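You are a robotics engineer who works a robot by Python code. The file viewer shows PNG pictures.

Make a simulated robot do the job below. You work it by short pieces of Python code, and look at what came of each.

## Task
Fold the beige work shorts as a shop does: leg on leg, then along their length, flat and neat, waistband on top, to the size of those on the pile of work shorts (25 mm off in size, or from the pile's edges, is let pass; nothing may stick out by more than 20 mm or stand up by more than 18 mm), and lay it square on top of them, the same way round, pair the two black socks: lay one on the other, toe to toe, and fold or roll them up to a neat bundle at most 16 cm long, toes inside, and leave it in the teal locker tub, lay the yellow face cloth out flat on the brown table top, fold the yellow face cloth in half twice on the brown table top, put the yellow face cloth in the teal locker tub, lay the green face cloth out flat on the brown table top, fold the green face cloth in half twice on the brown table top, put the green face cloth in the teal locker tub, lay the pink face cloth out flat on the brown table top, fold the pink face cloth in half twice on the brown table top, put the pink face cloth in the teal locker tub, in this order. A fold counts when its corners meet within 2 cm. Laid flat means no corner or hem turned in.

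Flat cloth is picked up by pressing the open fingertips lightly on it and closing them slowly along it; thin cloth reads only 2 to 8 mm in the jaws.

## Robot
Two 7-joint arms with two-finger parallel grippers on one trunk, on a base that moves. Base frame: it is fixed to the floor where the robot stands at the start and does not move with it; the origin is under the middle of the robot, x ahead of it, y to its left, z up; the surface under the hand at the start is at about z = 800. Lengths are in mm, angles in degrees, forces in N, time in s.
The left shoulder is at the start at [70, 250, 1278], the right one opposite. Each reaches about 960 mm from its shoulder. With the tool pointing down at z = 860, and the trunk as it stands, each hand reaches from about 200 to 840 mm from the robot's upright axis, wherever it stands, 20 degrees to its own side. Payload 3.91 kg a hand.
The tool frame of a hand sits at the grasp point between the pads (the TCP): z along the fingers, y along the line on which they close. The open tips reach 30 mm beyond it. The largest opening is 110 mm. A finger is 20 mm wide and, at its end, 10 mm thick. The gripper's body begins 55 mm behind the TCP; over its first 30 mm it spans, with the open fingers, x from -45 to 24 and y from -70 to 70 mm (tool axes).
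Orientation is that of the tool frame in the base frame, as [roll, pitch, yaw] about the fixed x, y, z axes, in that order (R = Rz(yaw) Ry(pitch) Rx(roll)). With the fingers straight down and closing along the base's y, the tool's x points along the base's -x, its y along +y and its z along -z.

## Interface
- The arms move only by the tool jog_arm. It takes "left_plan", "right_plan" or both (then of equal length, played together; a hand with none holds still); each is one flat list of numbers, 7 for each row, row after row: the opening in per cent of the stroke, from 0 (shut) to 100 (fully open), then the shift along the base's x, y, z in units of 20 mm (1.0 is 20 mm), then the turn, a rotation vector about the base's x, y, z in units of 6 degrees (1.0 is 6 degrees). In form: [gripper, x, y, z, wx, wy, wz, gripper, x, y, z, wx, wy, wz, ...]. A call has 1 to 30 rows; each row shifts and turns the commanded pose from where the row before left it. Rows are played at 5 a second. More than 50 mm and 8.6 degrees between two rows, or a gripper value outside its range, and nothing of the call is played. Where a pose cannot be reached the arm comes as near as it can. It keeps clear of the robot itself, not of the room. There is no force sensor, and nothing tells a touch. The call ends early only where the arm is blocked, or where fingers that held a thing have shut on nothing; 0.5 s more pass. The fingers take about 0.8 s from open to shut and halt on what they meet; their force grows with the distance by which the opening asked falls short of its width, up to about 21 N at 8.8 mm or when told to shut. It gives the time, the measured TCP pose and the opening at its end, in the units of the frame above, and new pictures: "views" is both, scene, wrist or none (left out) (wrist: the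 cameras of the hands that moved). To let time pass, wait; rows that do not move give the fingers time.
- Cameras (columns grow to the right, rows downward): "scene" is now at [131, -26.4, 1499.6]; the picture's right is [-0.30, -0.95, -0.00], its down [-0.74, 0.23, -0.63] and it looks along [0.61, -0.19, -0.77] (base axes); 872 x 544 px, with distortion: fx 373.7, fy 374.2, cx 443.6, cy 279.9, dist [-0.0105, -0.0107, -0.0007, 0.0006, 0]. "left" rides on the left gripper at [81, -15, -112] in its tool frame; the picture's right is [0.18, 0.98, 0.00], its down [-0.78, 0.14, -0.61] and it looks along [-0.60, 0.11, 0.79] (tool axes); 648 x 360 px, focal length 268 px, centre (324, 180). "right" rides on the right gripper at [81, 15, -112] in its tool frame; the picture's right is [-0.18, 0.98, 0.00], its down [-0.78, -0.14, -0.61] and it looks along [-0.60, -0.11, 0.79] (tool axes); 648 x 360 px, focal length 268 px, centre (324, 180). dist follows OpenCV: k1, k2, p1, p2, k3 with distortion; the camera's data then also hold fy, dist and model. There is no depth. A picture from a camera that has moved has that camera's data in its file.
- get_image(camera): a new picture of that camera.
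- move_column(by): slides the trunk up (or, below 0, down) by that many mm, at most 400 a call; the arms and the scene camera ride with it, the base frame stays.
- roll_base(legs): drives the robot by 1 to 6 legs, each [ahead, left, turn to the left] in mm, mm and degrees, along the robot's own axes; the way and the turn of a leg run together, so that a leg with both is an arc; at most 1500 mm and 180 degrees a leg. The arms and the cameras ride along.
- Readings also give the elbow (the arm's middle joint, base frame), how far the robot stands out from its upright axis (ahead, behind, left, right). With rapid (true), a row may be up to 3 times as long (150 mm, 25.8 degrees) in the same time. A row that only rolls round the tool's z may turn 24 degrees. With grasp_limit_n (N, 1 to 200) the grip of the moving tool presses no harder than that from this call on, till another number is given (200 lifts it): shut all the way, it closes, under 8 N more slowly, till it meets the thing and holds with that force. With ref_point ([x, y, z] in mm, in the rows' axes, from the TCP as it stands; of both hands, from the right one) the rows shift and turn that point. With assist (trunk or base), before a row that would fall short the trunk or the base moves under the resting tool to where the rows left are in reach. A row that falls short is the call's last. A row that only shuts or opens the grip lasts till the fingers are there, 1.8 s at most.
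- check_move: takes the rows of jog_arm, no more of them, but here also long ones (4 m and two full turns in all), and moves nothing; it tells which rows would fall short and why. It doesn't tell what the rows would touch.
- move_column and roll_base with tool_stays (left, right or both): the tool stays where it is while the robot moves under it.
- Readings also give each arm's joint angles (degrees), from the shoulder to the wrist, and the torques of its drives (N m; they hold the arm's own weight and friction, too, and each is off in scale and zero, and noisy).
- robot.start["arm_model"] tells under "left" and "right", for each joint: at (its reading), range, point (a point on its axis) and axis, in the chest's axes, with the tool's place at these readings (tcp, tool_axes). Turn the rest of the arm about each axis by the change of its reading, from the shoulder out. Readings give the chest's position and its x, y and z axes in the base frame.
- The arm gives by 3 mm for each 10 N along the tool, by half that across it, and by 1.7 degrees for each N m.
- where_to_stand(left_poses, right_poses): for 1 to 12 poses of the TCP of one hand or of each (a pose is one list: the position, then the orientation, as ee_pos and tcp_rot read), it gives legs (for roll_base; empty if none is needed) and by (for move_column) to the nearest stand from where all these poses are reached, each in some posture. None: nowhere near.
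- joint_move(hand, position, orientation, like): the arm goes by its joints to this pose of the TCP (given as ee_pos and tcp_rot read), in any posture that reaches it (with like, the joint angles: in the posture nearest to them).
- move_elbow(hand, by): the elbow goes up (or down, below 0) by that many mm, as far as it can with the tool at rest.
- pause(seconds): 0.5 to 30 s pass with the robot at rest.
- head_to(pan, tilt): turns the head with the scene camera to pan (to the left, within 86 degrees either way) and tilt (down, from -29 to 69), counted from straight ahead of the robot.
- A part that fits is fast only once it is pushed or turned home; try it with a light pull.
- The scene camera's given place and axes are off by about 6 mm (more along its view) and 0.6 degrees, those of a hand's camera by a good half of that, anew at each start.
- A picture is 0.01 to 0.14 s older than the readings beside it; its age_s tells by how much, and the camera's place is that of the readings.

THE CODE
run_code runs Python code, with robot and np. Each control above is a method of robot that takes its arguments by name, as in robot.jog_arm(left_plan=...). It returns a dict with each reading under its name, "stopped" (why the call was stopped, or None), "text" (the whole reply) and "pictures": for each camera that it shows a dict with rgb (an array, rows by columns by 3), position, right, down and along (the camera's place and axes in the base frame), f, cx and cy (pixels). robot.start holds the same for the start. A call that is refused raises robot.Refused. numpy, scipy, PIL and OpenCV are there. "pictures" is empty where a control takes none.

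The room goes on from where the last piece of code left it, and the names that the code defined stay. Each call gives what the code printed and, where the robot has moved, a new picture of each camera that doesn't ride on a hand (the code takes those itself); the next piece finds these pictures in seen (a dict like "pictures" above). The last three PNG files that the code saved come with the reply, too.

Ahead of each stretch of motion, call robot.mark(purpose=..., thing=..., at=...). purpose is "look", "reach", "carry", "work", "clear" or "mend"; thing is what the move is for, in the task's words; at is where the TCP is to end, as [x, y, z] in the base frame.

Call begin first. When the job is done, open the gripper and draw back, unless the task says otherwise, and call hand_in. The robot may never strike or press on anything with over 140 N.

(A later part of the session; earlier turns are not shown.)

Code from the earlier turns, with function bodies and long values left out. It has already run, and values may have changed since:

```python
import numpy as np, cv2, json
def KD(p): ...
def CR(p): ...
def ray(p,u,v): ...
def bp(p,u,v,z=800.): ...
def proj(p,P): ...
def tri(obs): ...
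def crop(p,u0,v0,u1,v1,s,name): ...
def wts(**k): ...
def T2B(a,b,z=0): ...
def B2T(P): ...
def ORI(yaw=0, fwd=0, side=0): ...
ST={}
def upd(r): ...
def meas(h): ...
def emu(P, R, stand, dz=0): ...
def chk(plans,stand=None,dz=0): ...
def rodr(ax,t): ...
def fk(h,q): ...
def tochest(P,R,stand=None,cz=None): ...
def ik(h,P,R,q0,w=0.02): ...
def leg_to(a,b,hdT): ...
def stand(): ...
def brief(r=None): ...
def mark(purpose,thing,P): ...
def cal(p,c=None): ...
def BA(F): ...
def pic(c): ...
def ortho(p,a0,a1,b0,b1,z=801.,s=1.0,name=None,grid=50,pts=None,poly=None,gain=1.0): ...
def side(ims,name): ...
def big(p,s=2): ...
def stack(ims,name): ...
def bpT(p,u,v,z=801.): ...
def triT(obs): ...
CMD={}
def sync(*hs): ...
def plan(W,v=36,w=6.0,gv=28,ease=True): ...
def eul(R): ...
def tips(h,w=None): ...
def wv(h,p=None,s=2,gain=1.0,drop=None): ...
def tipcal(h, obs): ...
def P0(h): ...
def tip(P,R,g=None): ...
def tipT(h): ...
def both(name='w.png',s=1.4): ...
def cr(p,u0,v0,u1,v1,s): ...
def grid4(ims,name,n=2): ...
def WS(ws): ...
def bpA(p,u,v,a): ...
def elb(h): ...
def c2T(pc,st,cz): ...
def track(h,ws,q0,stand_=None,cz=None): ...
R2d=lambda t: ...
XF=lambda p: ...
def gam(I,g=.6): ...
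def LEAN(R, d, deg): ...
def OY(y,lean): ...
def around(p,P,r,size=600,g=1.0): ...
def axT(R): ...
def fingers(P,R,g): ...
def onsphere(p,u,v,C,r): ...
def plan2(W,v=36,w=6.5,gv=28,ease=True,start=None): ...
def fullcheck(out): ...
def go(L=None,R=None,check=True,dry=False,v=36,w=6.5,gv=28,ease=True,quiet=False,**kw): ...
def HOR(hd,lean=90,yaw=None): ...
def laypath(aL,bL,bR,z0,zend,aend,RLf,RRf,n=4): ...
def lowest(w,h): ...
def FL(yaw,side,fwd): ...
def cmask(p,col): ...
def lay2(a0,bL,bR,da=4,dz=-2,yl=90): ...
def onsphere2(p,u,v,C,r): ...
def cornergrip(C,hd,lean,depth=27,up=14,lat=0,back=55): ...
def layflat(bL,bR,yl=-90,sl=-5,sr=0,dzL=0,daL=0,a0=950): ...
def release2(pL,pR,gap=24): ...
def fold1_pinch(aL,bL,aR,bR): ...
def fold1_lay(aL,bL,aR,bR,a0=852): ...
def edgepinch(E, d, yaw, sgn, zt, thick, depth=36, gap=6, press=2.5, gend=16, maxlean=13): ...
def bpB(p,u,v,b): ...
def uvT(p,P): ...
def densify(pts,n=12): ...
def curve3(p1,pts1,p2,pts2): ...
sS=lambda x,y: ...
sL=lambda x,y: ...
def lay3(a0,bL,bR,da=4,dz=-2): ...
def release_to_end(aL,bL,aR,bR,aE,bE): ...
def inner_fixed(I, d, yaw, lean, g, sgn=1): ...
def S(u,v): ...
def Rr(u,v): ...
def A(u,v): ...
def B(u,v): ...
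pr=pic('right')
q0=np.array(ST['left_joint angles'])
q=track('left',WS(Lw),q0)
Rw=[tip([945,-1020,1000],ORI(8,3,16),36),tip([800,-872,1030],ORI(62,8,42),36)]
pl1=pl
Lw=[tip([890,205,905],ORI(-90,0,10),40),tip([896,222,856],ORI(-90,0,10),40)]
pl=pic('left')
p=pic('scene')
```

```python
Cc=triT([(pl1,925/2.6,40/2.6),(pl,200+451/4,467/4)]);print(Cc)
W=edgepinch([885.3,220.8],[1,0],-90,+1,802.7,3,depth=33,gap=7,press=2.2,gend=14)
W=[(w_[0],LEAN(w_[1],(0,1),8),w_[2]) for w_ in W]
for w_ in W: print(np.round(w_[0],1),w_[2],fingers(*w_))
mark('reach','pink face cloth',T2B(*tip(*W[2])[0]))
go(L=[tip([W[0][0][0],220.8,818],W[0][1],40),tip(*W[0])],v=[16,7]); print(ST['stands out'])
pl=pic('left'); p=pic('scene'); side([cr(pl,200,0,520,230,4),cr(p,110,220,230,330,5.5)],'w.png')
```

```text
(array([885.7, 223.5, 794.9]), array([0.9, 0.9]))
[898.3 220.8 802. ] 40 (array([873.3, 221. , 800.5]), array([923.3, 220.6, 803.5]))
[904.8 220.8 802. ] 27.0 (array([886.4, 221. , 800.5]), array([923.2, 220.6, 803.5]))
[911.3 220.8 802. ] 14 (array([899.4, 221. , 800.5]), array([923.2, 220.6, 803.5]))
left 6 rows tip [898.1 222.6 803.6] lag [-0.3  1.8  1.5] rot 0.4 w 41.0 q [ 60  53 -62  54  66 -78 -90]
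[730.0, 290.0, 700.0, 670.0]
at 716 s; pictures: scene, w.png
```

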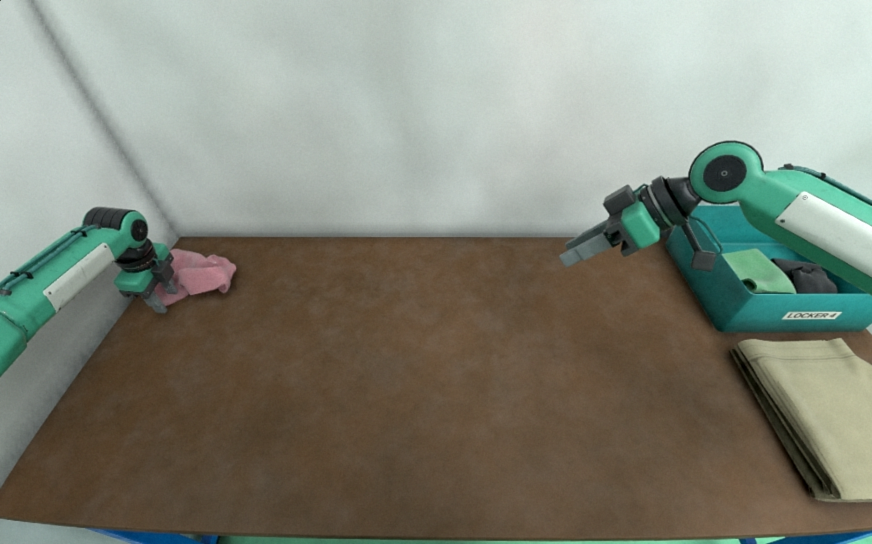

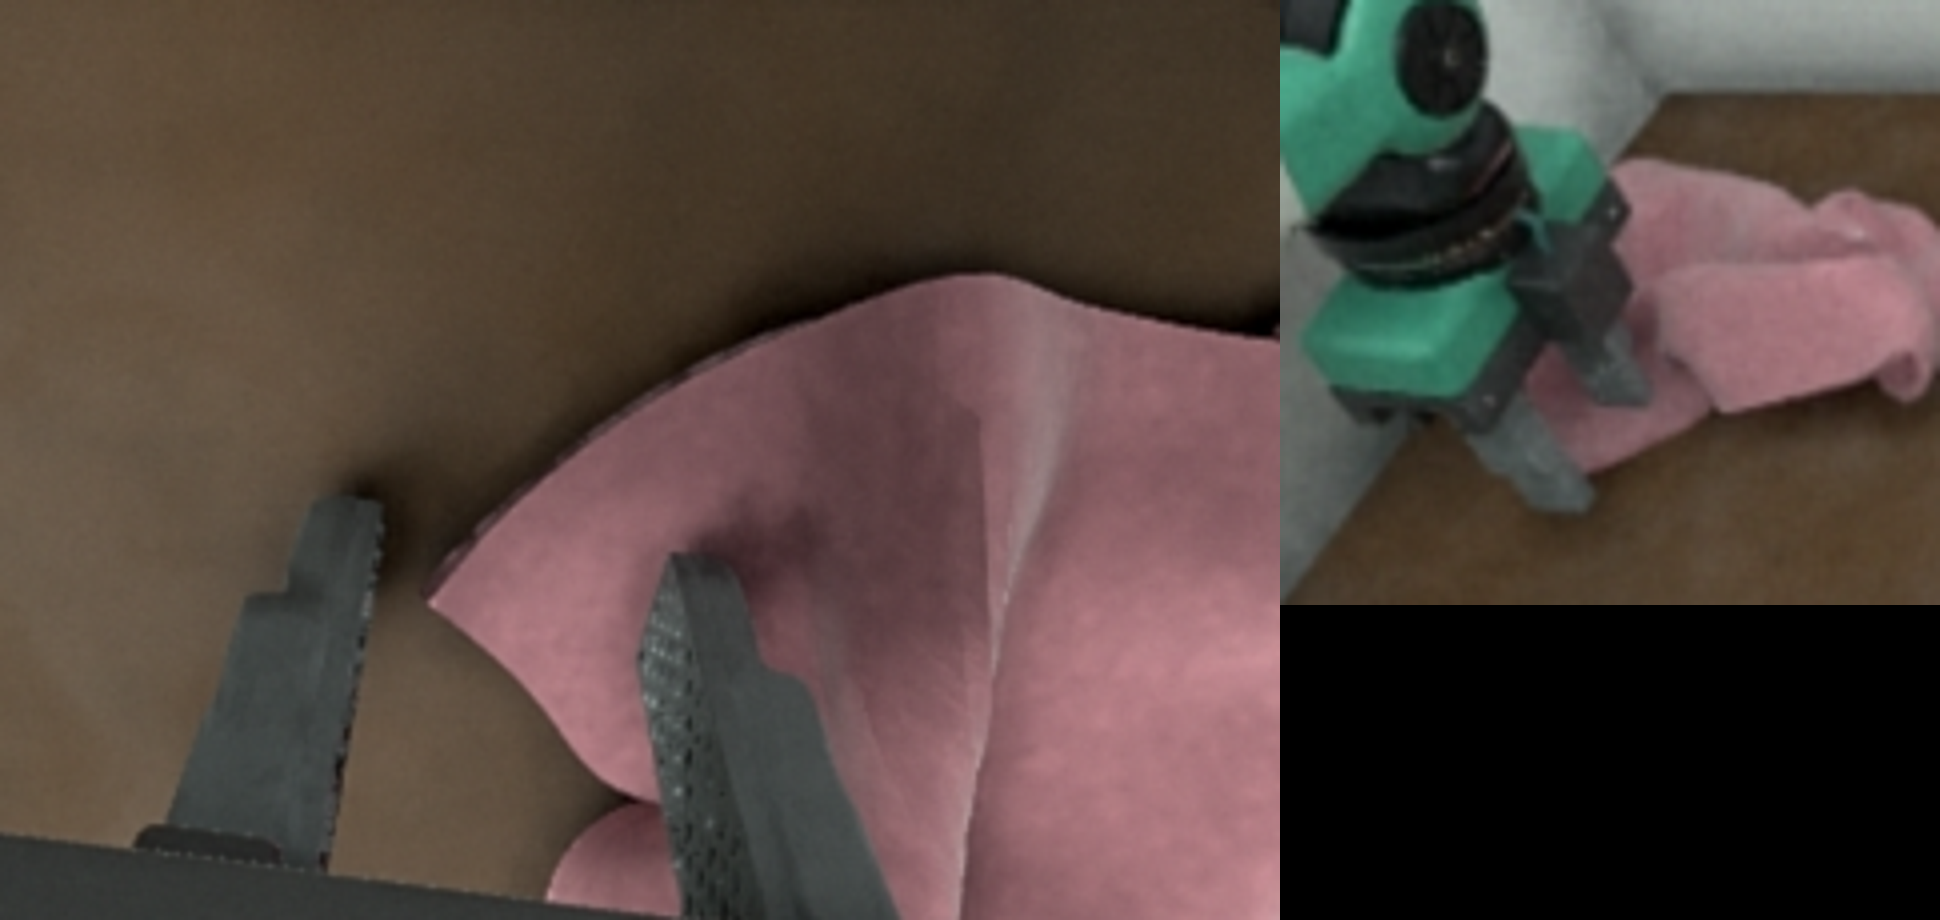

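```python
go(L=[tip(*W[1]),tip(*W[2]),(None,None,0)],v=6,gv=5,ease=False)
pl=pic('left'); p=pic('scene'); side([cr(pl,200,0,520,230,4),cr(p,110,220,230,330,5.5)],'w.png')
```

```text
left 7 rows tip [911.6 222.8 804.1] lag [0.2 2.1 2.1] rot 0.3 w 4.7 q [ 60  53 -63  54  67 -74 -91]
at 723 s; pictures: scene, w.png
```

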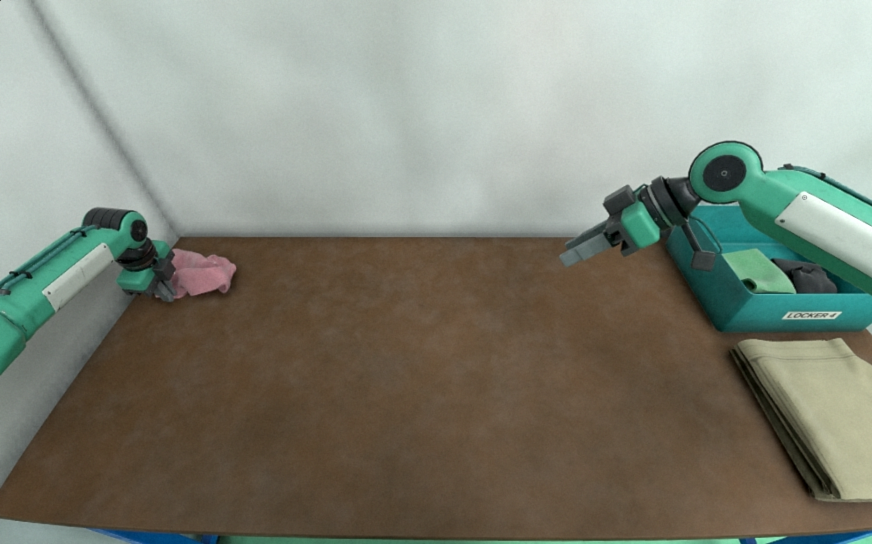

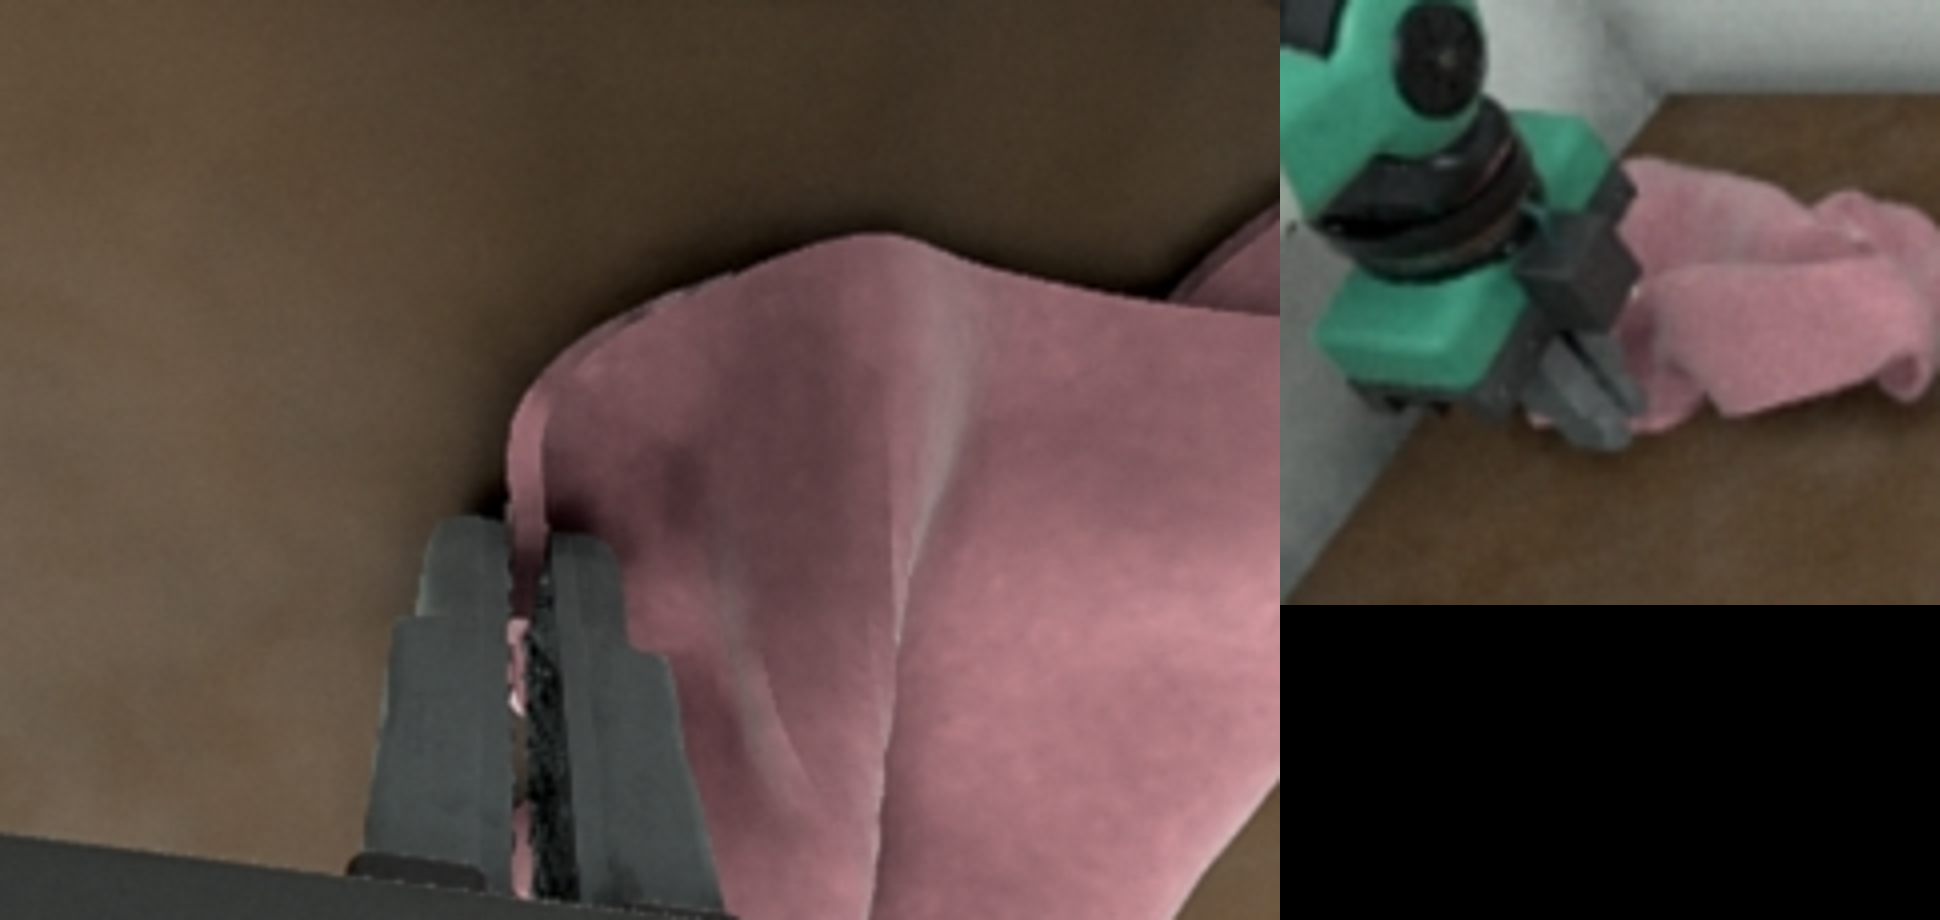

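```python
Lw=[tip([914,214,862],ORI(-90,8,8)),tip([910,135,1000],ORI(-90,8,6)),tip([895,-70,1150],ORI(-90,8,-2)),tip([880,-310,1215],ORI(-90,8,-12))]
q=np.array(ST['left_joint angles'])
track('left',WS(Lw[:2]+[tip([902,35,1080],ORI(-90,8,2))]+Lw[2:]),q)
mark('carry','pink face cloth',T2B(876,-596,1244))
go(L=Lw,v=[14,26,34,26])
upd(robot.roll_base(legs=[leg_to(222,-678,0)])); sync()
print(stand(),tipT('left'),tipT('right'),ST['left_gripper_width'],ST['stopped'])
upd(robot.pause(seconds=1.5))
p=pic('scene'); pl=pic('left'); pr=pic('right')
side([cr(p,330,100,480,320,4),cr(pl,220,0,420,200,3.4),cr(pr,280,60,440,240,3.8)],'w.png')
```

```text
left [910. 210. 891.] q [ 64.  55. -63.  60.  66. -80. -88.] err 0.0 elbowT [ 514.  174. 1100.]
left [ 906.  132. 1030.] q [ 74.  55. -60.  73.  69. -96. -78.] err 0.0 elbowT [ 523.  178. 1141.]
left [ 898.   34. 1110.] q [  79.   51.  -58.   80.   73. -106.  -66.] err 0.0 elbowT [ 552.  158. 1162.]
left [ 891.  -69. 1180.] q [  86.   43.  -57.   83.   79. -112.  -54.] err 0.0 elbowT [ 595.  117. 1187.]
left [ 876. -304. 1244.] q [  91.   20.  -55.   80.   84. -111.  -32.] err 0.0 elbowT [ 670.  -18. 1218.]
left 29 rows tip [ 879.4 -309.6 1214.6] lag [-0.6  0.3 -0.4] rot 0.1 w 3.9 q [  98   25  -68   82   93 -102  -31]
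[ 2.213e+02 -6.779e+02 -3.000e-01] [ 881.4 -587.7 1214.2] [ 800.  -864.6 1029.1] 3.9 None
at 733 s; pictures: scene, w.png
```

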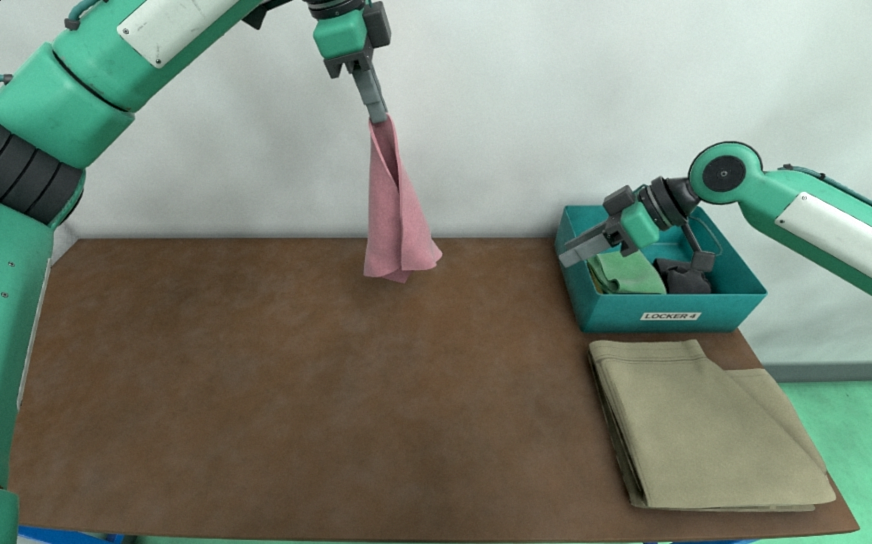

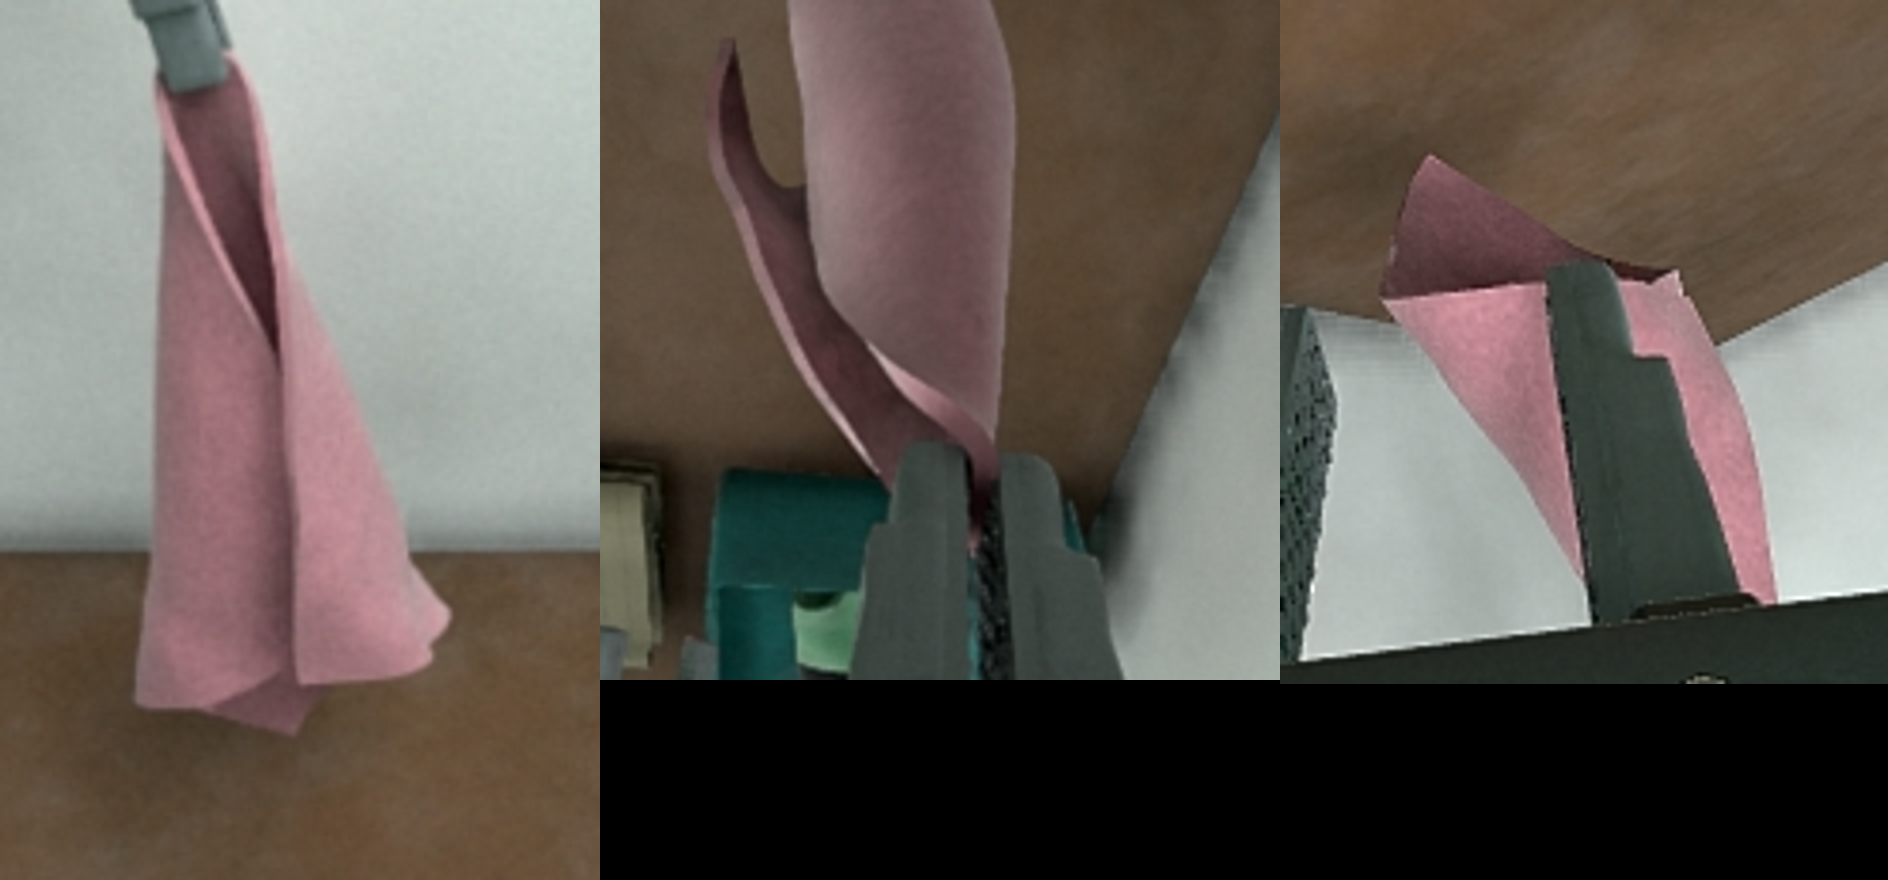

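```python
print('corner',triT([(p,330+298/4,100+686/4),(pl,220+(728-600)/3.4,38/3.4)]),triT([(p,330+298/4,100+686/4),(pr,280+(1677-1280)/3.8,60+272/3.8)]))
c1=[(330+u/4,100+v/4) for u,v in [(330,683),(370,681),(410,672)]]
c2=[(220+(u-600)/3.4,v/3.4) for u,v in [(735,42),(742,100),(755,150),(775,182),(803,187)]]
for r in curve3(p,c1,pl,c2): print('low hem',r)
print('right lobe',triT([(p,330+451/4,100+612/4),(pr,280+(1382-1280)/3.8,60+298/3.8)]),'bottom',triT([(p,330+295/4,100+735/4),(pr,280+(1430-1280)/3.8,60+155/3.8)]))
big(pl,2.4).save('c.png')
for y in (20,40,60):
    track('left',WS([tip([881,-588,1214],ORI(yy,8,-12)) for yy in np.linspace(-60,y,4)])[-1:],np.array(ST['left_joint angles'])+np.array([0,0,0,0,0,0,y+90]))
```

```text
corner (array([ 827.1, -610. ,  970.9]), array([1.2, 1.2])) (array([ 831.2, -607.9,  957.7]), array([5.8, 5.8]))
low hem (array([ 831.2, -622.3,  967.7]), array([0., 0.]))
low hem (array([ 834.7, -639.7,  965.5]), array([0.2, 0.2]))
low hem (array([ 842. , -656.8,  963.5]), array([0.2, 0.2]))
right lobe (array([ 922.4, -674.6,  925.5]), array([1., 1.])) bottom (array([ 920.5, -589.6,  835.7]), array([2.8, 2.8]))
left [ 877. -582. 1243.] q [  98.   25.  -68.   81.   93. -102.   79.] err 0.0 elbowT [ 658. -273. 1260.]
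left [ 877. -582. 1243.] q [  98.   25.  -68.   81.   93. -102.   99.] err 0.0 elbowT [ 658. -273. 1260.]
left [ 877. -582. 1243.] q [  98.   25.  -68.   81.   93. -102.  119.] err 0.0 elbowT [ 658. -273. 1260.]
at 733 s; pictures: c.png
```

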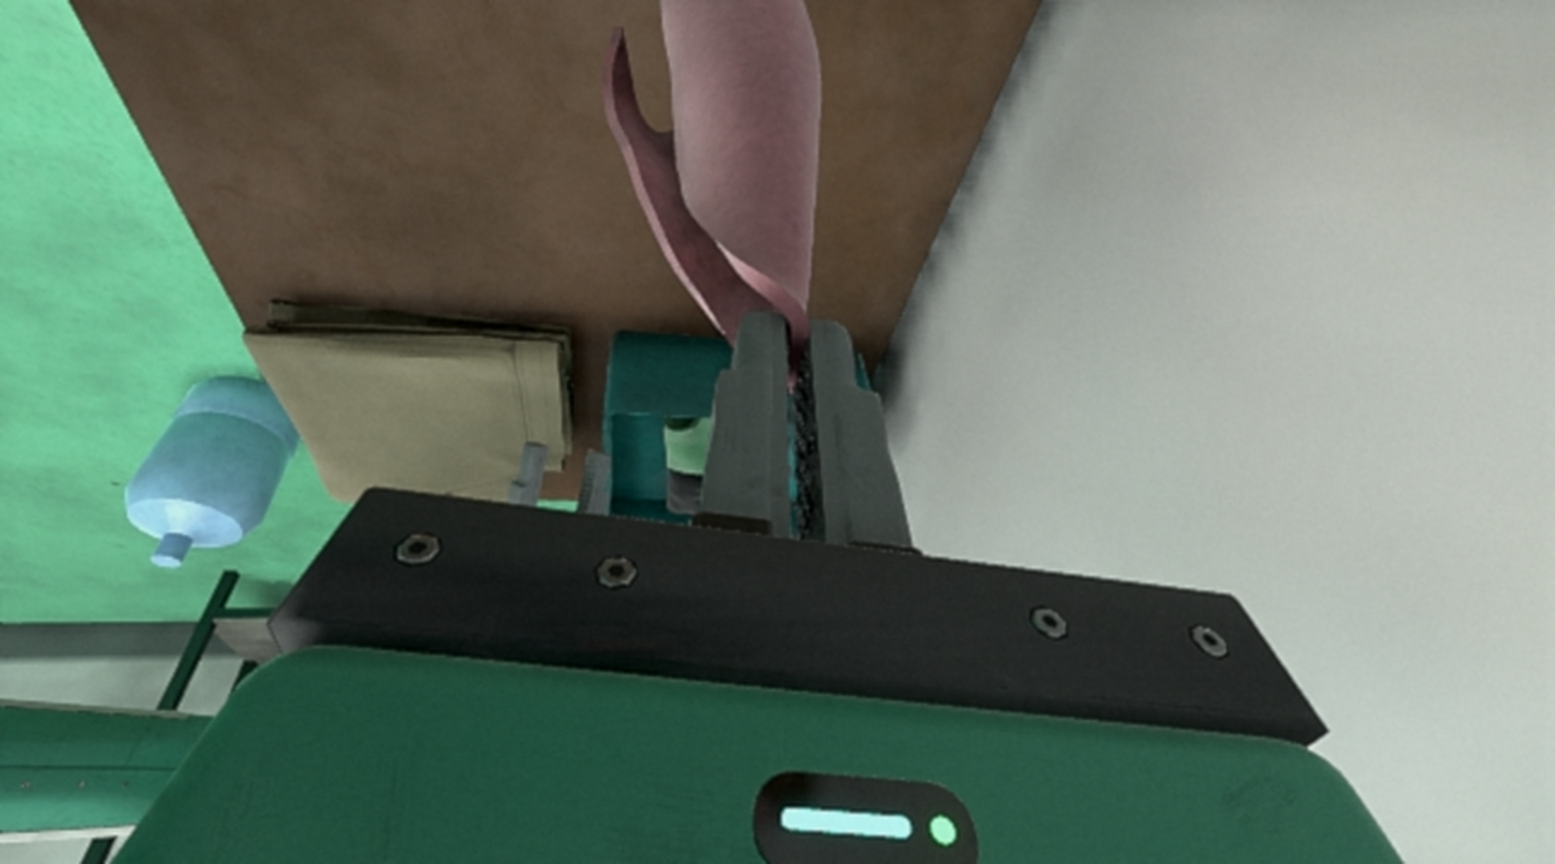

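```python
Lw=[tip([878,-590,1214],ORI(-45,7,-11)),tip([872,-594,1214],ORI(3,6,-10)),tip([866,-598,1214],ORI(52,5,-9))]
Rw=[tip([815,-835,1028],HOR(63,48),32),tip([830,-800,1026],HOR(65,55),32),tip([846,-770,1024],HOR(67,60),32)]
track('right',WS(Rw),np.array(ST['right_joint angles']))
mark('reach','pink face cloth',T2B(*Rw[-1][0]))
go(L=Lw,R=Rw,v=24,w=7)
upd(robot.pause(seconds=2.5))
p=pic('scene'); pl=pic('left'); pr=pic('right')
side([cr(p,350,100,560,320,3.6),cr(pr,150,0,480,240,3.4)],'w.png'); big(pl,2.4).save('c.png')
```

```text
right [ 805. -855. 1048.] q [ 69.  59. -68. 114.  92. -51. -14.] err 0.0 elbowT [  501. -1259.  1129.]
right [ 820. -822. 1043.] q [ 66.  55. -68. 111.  93. -44. -18.] err 0.0 elbowT [  516. -1244.  1110.]
right [ 836. -794. 1039.] q [ 64.  51. -67. 108.  95. -40. -23.] err 0.0 elbowT [  533. -1225.  1091.]
left 22 rows tip [ 865.4 -598.9 1213.3] lag [-0.6 -0.8 -0.7] rot 0.4 w 3.9 q [ 104   25  -76   81  100 -101  112]
right 22 rows tip [ 845.9 -770.8 1024.4] lag [-0.2 -0.8  0.3] rot 0.4 w 33.1 q [ 64  52 -67 109  94 -39 -21]
at 741 s; pictures: scene, w.png, c.png
```

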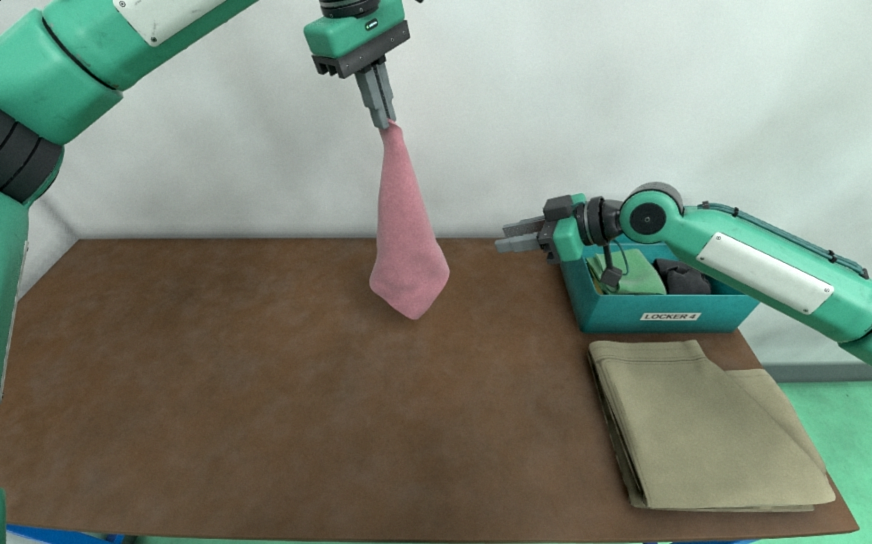

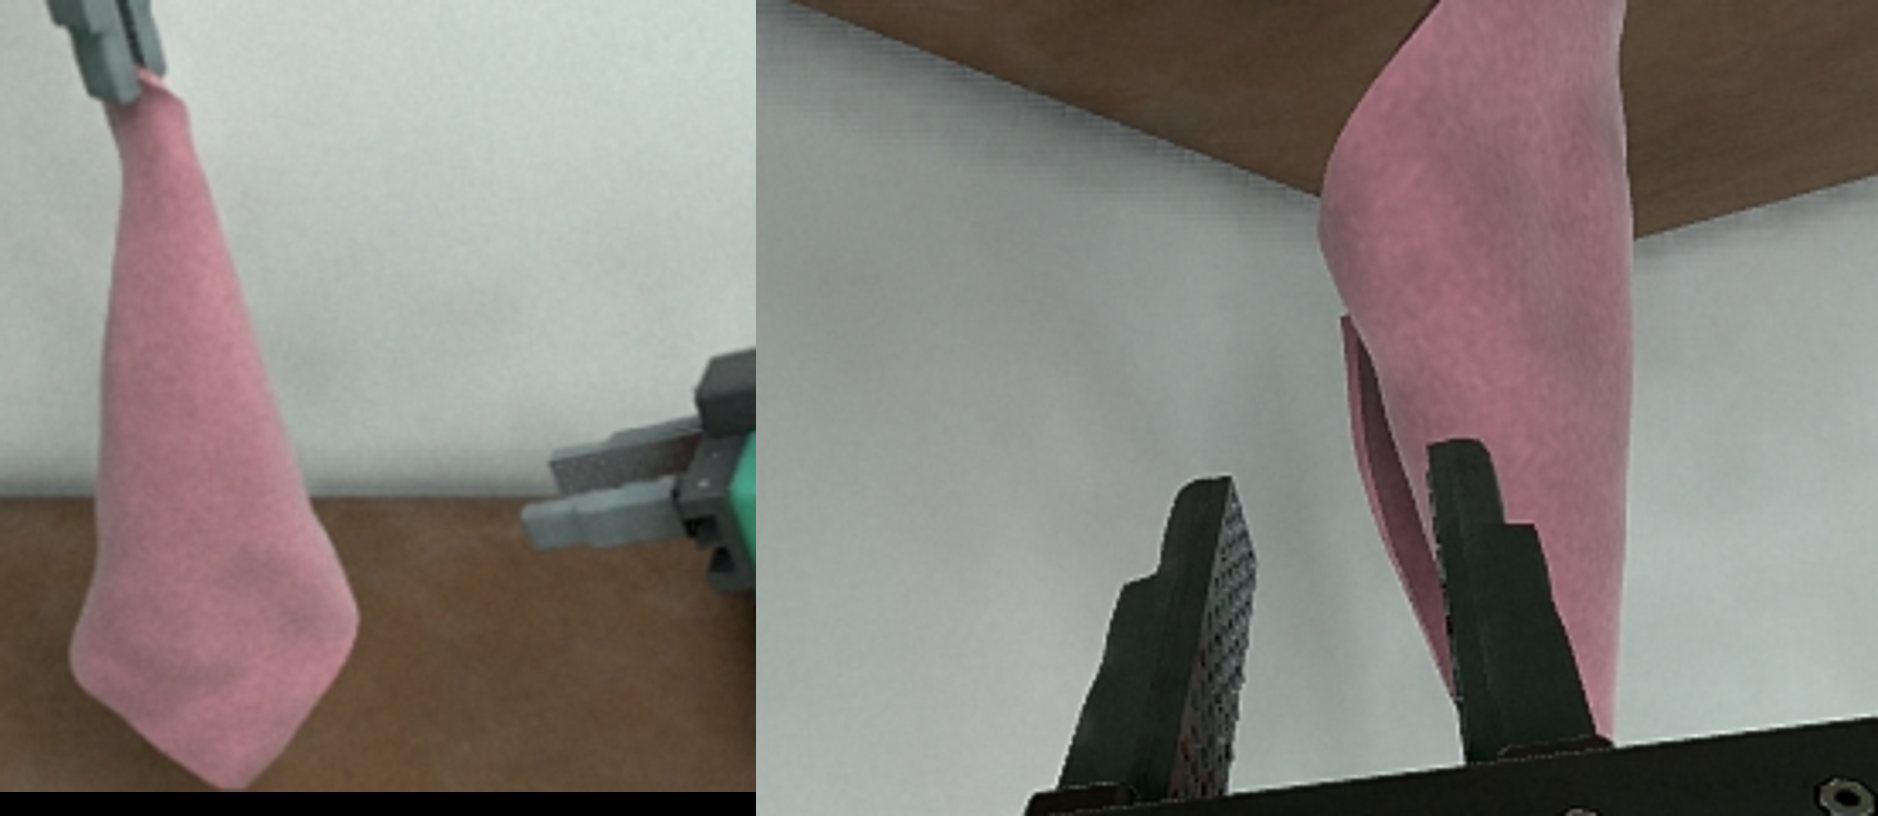

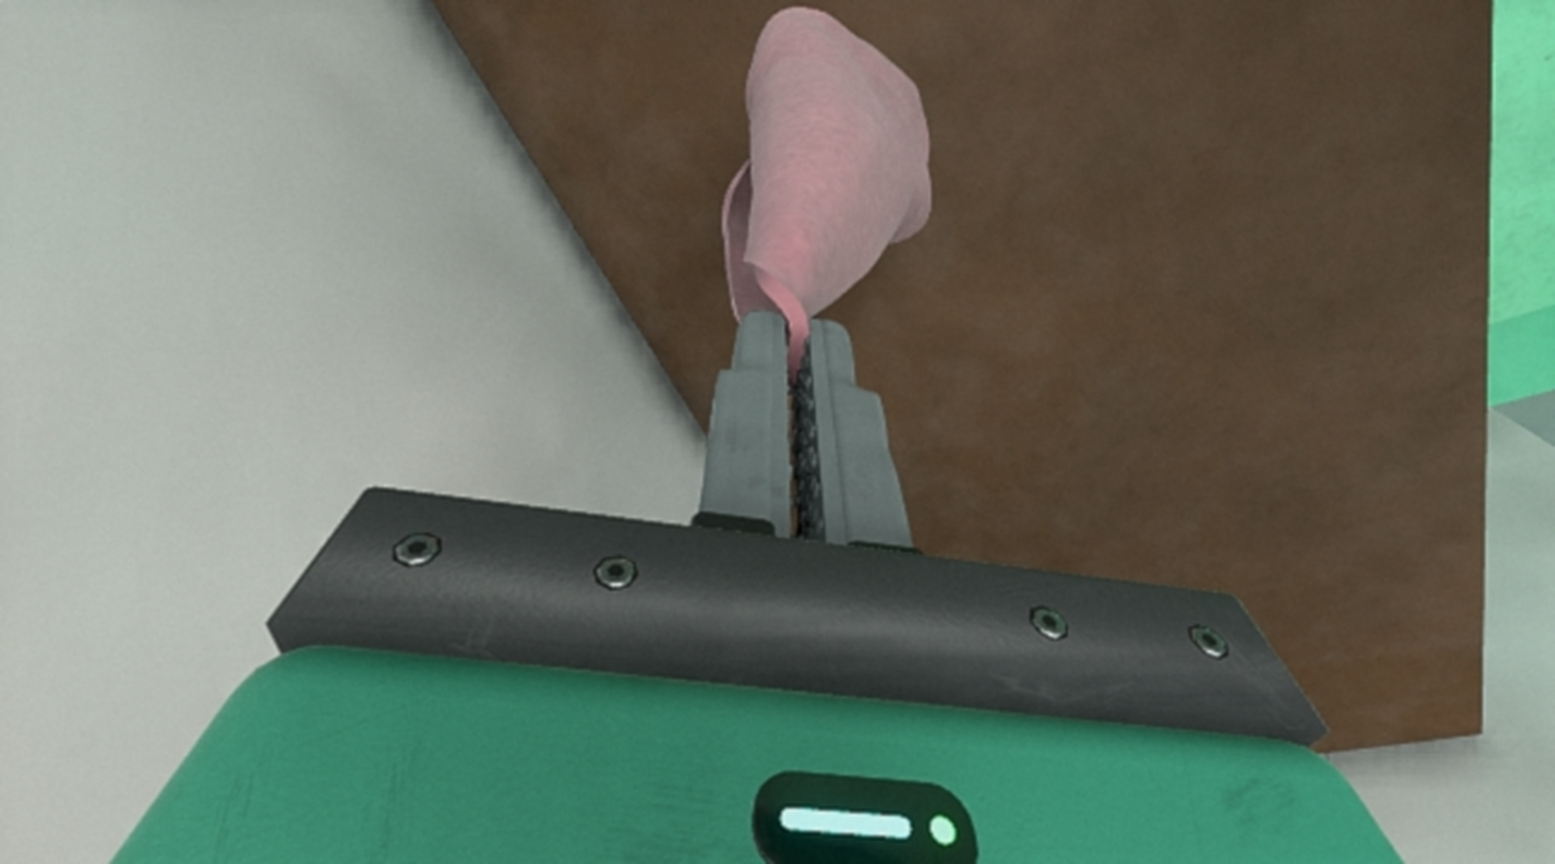

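```python
p=pic('scene');pl=pic('left');pr=pic('right')
side([big(pl,1.5),big(pr,1.5)],'h.png')
big(p,2).save('s.png') if hasattr(big(p,2),'save') else None
print(CMD)
```

```text
{'left': (array([ 796.63628044, -680.32287051, 1243.51789665]), Rotation.from_matrix(array([[-0.69219174, -0.71827295,  0.07038866],
                            [-0.71828416,  0.67612163, -0.16409574],
                            [ 0.07027423, -0.16414478, -0.98392989]]))), 'right': (array([ 748.28288335, -876.93622591, 1039.        ]), Rotation.from_matrix(array([[-2.42404810e-01, -8.74619707e-01,  4.19857447e-01],
                            [-4.37309854e-01,  4.84809620e-01,  7.57442885e-01],
                            [-8.66025404e-01,  2.22044605e-16, -5.00000000e-01]])))}
at 741 s; pictures: h.png, s.png
```

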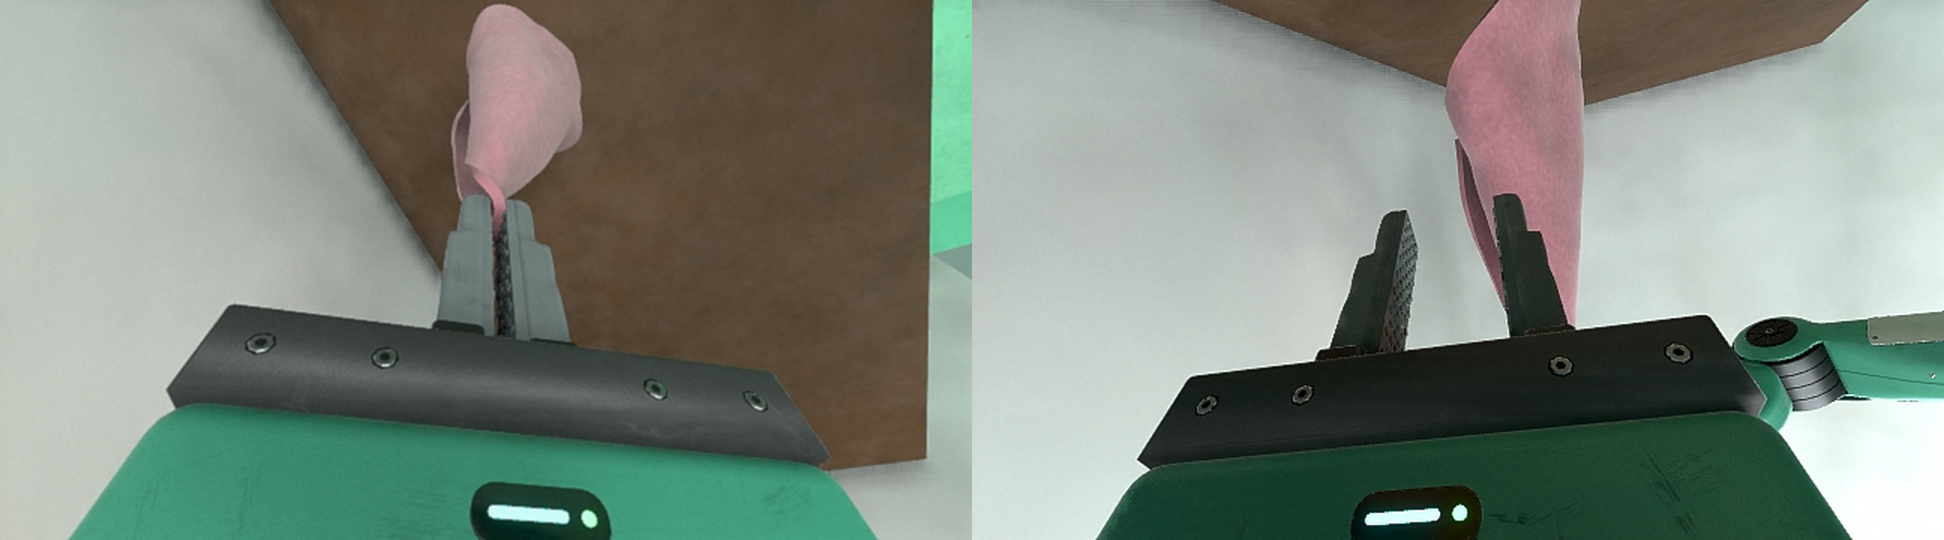

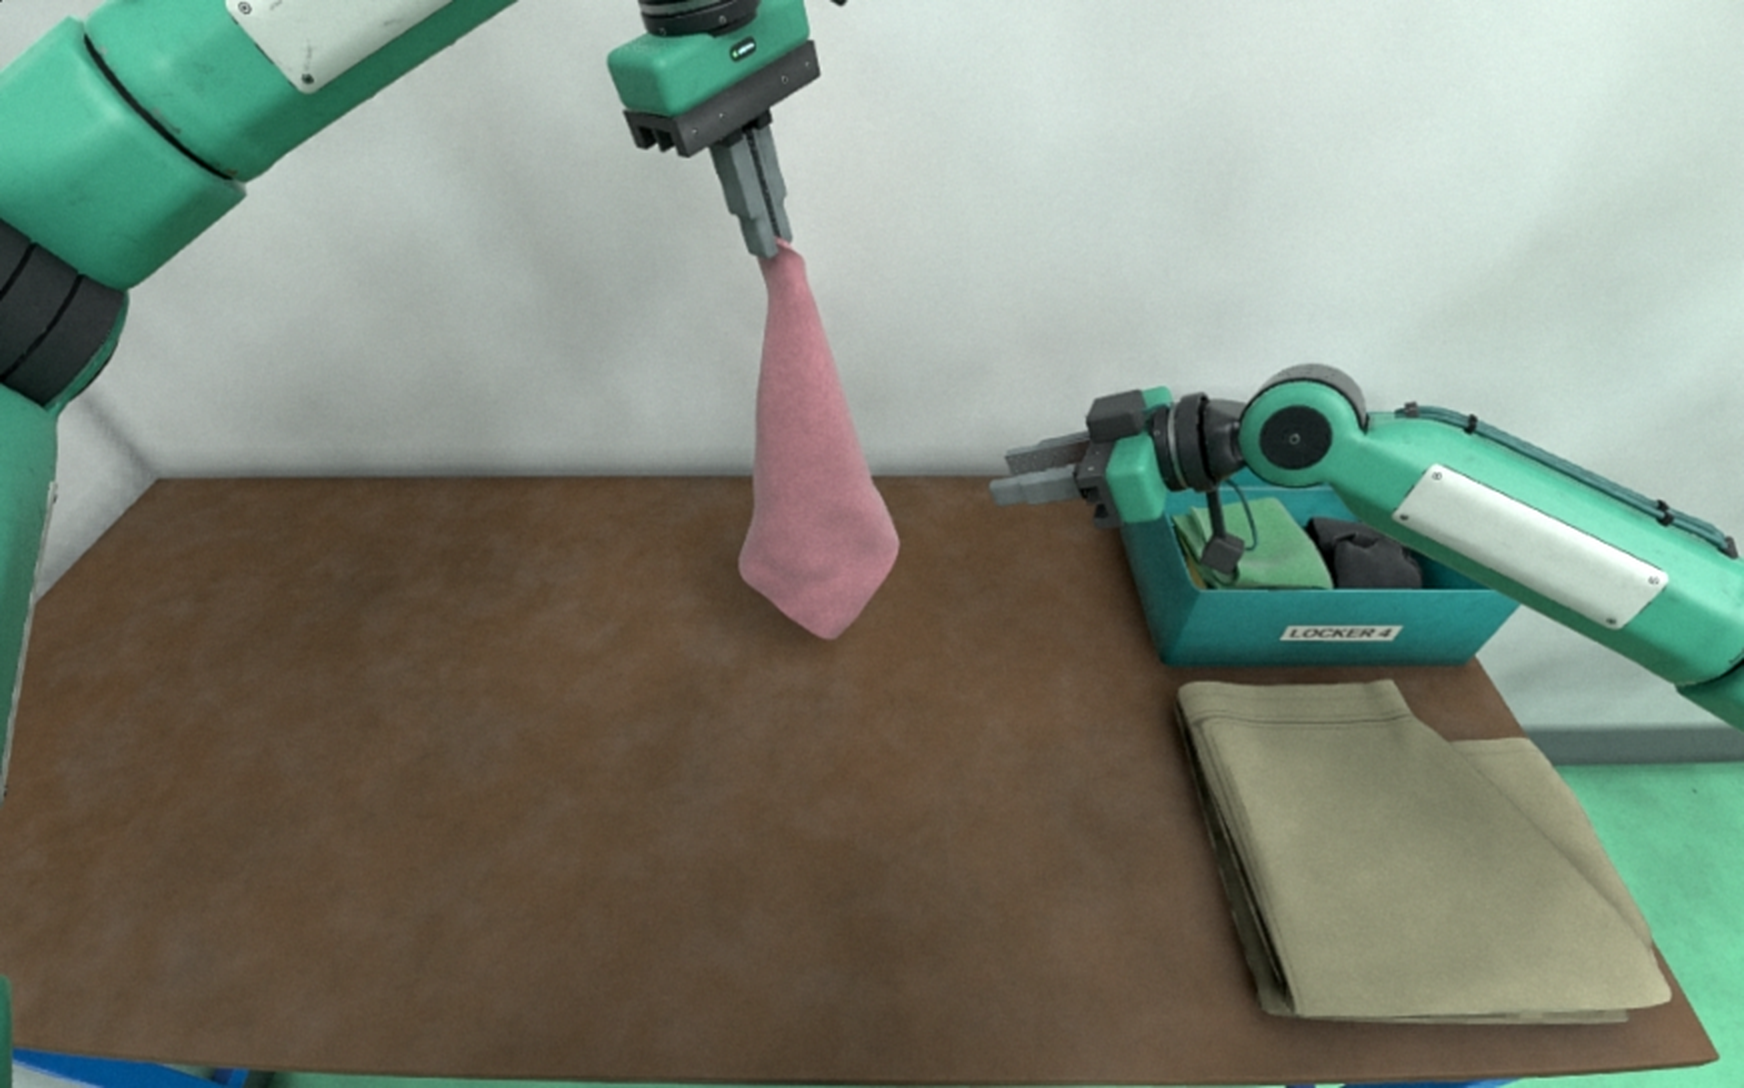

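```python
side([cr(pl,270,0,410,170,5),cr(pr,290,0,420,230,4.5)],'h.png')
for q,n in ((pl,'L'),(pr,'R')): print(n,B2T(q['position']).round(0))
print(uvT(pl,(920,-620,970)),uvT(pr,(920,-620,970)))
```

```text
L [ 817. -650. 1358.]
R [ 767. -914. 1021.]
[308.49348355  74.95139503] [321.48435543 100.83435536]
at 741 s; pictures: h.png
```

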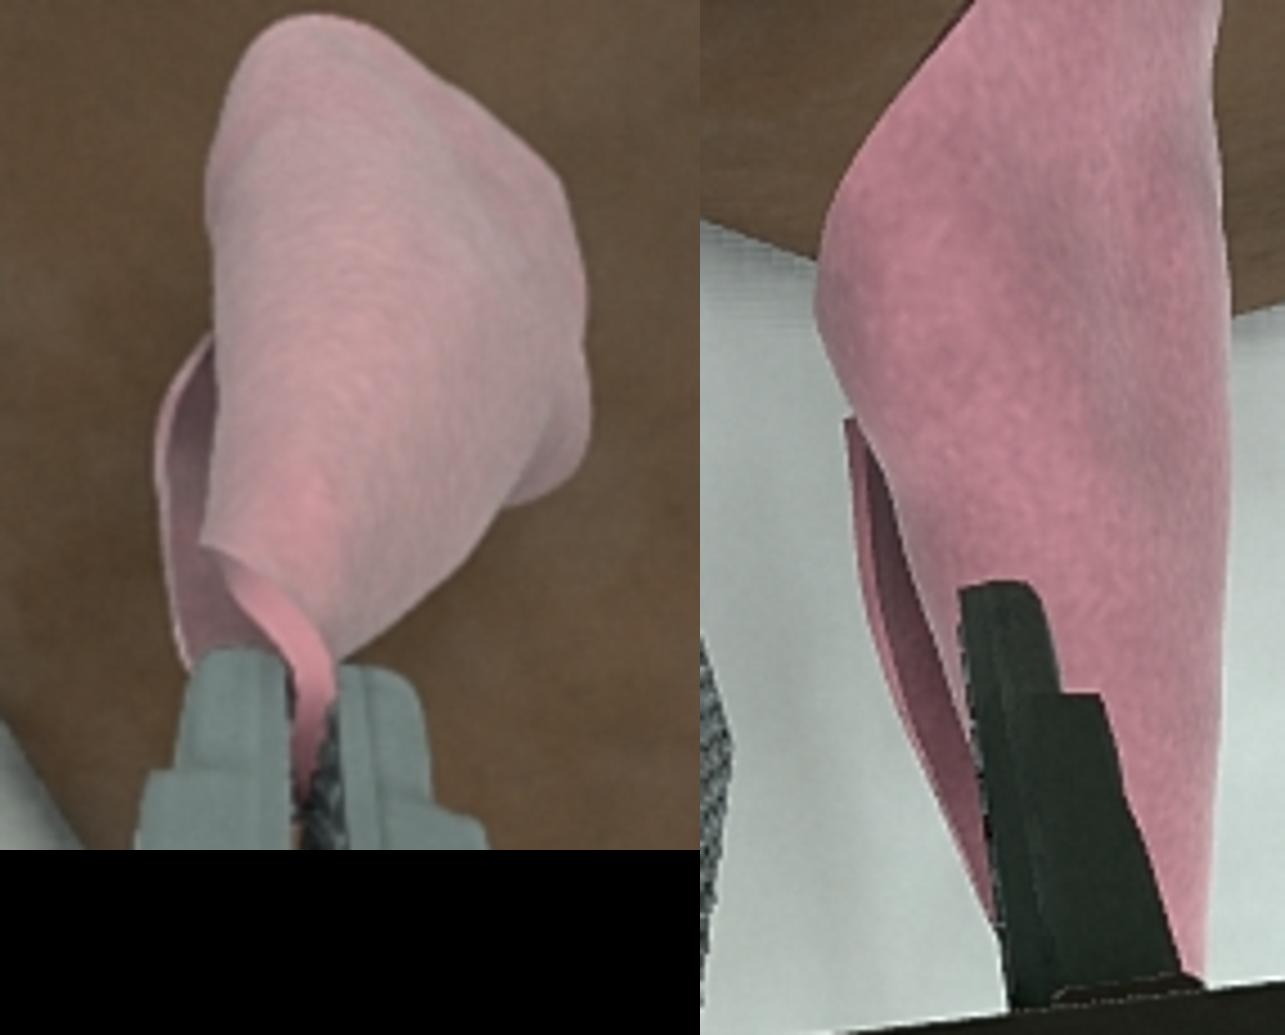

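```python
fR=lambda x,y:(290+(x-700)/4.5,y/4.5); fL=lambda x,y:(270+x/5,y/5)
hemR=[fR(*q) for q in [(849,421),(856,500),(866,580),(890,680),(930,780),(975,880)]]
hemL=[fL(*q) for q in [(222,322),(210,338),(185,368),(165,400),(158,450),(165,540),(178,630),(190,668)]]
for r in curve3(pr,hemR,pl,hemL): print(r)
print('lobe')
lobR=[fR(*q) for q in [(820,260),(820,320),(858,415),(900,520),(935,620)]]
lobL=[fL(*q) for q in [(300,15),(250,40),(220,110),(208,190),(215,260),(215,340),(213,450),(205,540)]]
for r in curve3(pr,lobR,pl,lobL): print(r)
print('scene', bpA(p,900/2,545/2,880), bpA(p,740/2,568/2,880), bpA(p,830/2,640/2,860))
for z in (1000,980,970,960): print(z,bpT(pl,*fL(210,338),z),bpT(pl,*fL(215,260),z),bpT(pl,*fL(208,190),z),bpT(pl,*fL(310,15),z),bpT(pl,*fL(585,430),z))
```

```text
(array([ 913.7, -626.3,  962.9]), array([0.1, 0.1]))
(array([ 915.6, -625.2,  982.6]), array([0.1, 0.1]))
(array([ 951.4, -557.9,  999.2]), array([0., 0.]))
(array([ 918.5, -616.5, 1030.7]), array([0., 0.]))
(array([ 909.3, -620.1, 1058.9]), array([0., 0.]))
(array([ 897. , -627.9, 1085.6]), array([0., 0.]))
lobe
(array([ 891.5, -671.4,  937.9]), array([0.1, 0.1]))
(array([ 919.9, -621.6,  935.1]), array([0., 0.]))
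(array([ 895.2, -657.7,  968.4]), array([0., 0.]))
(array([ 886. , -663. ,  994.1]), array([0.1, 0.1]))
(array([ 881.6, -662.2, 1017.3]), array([0., 0.]))
scene [ 880.  -688.6  915.3] [ 880.  -528.5  883.4] [ 860.  -614.2  791.8]
1000 [ 904.  -628.9 1000. ] [ 894.2 -644.1 1000. ] [ 888.5 -658.3 1000. ] [ 850.9 -678.3 1000. ] [ 827.9 -567.6 1000. ]
980 [ 908.8 -627.7  980. ] [ 898.5 -643.7  980. ] [ 892.4 -658.7  980. ] [ 852.8 -679.8  980. ] [ 828.5 -563.   980. ]
970 [ 911.2 -627.1  970. ] [ 900.7 -643.6  970. ] [ 894.4 -658.9  970. ] [ 853.7 -680.6  970. ] [ 828.8 -560.7  970. ]
960 [ 913.7 -626.5  960. ] [ 902.8 -643.4  960. ] [ 896.4 -659.1  960. ] [ 854.7 -681.4  960. ] [ 829.  -558.4  960. ]
at 741 s; pictures: none, as the robot has not moved
```

```python
C=np.array([914,-626,963.])
pre,g2,Rg=cornergrip(C,85,60,depth=25,up=14,lat=-3,back=62)
print(pre,g2)
mark('reach','pink face cloth',T2B(*tip(g2,Rg)[0]))
go(R=[tip(pre,Rg,26)],v=24)
upd(robot.pause(seconds=0.5))
p=pic('scene');pl=pic('left');pr=pic('right')
side([cr(pl,230,0,410,170,4.5),cr(pr,220,0,440,230,4.5)],'h.png')
```

```text
[ 914.80594806 -651.20911122  993.62435565] [ 919.48565148 -597.71985645  962.62435565]
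right 8 rows tip [ 915.1 -652.4  993.6] lag [ 0.3 -1.1  0.1] rot 0.2 w 26.9 q [ 66  28 -65  80 109 -53 -50]
at 744 s; pictures: scene, h.png
```

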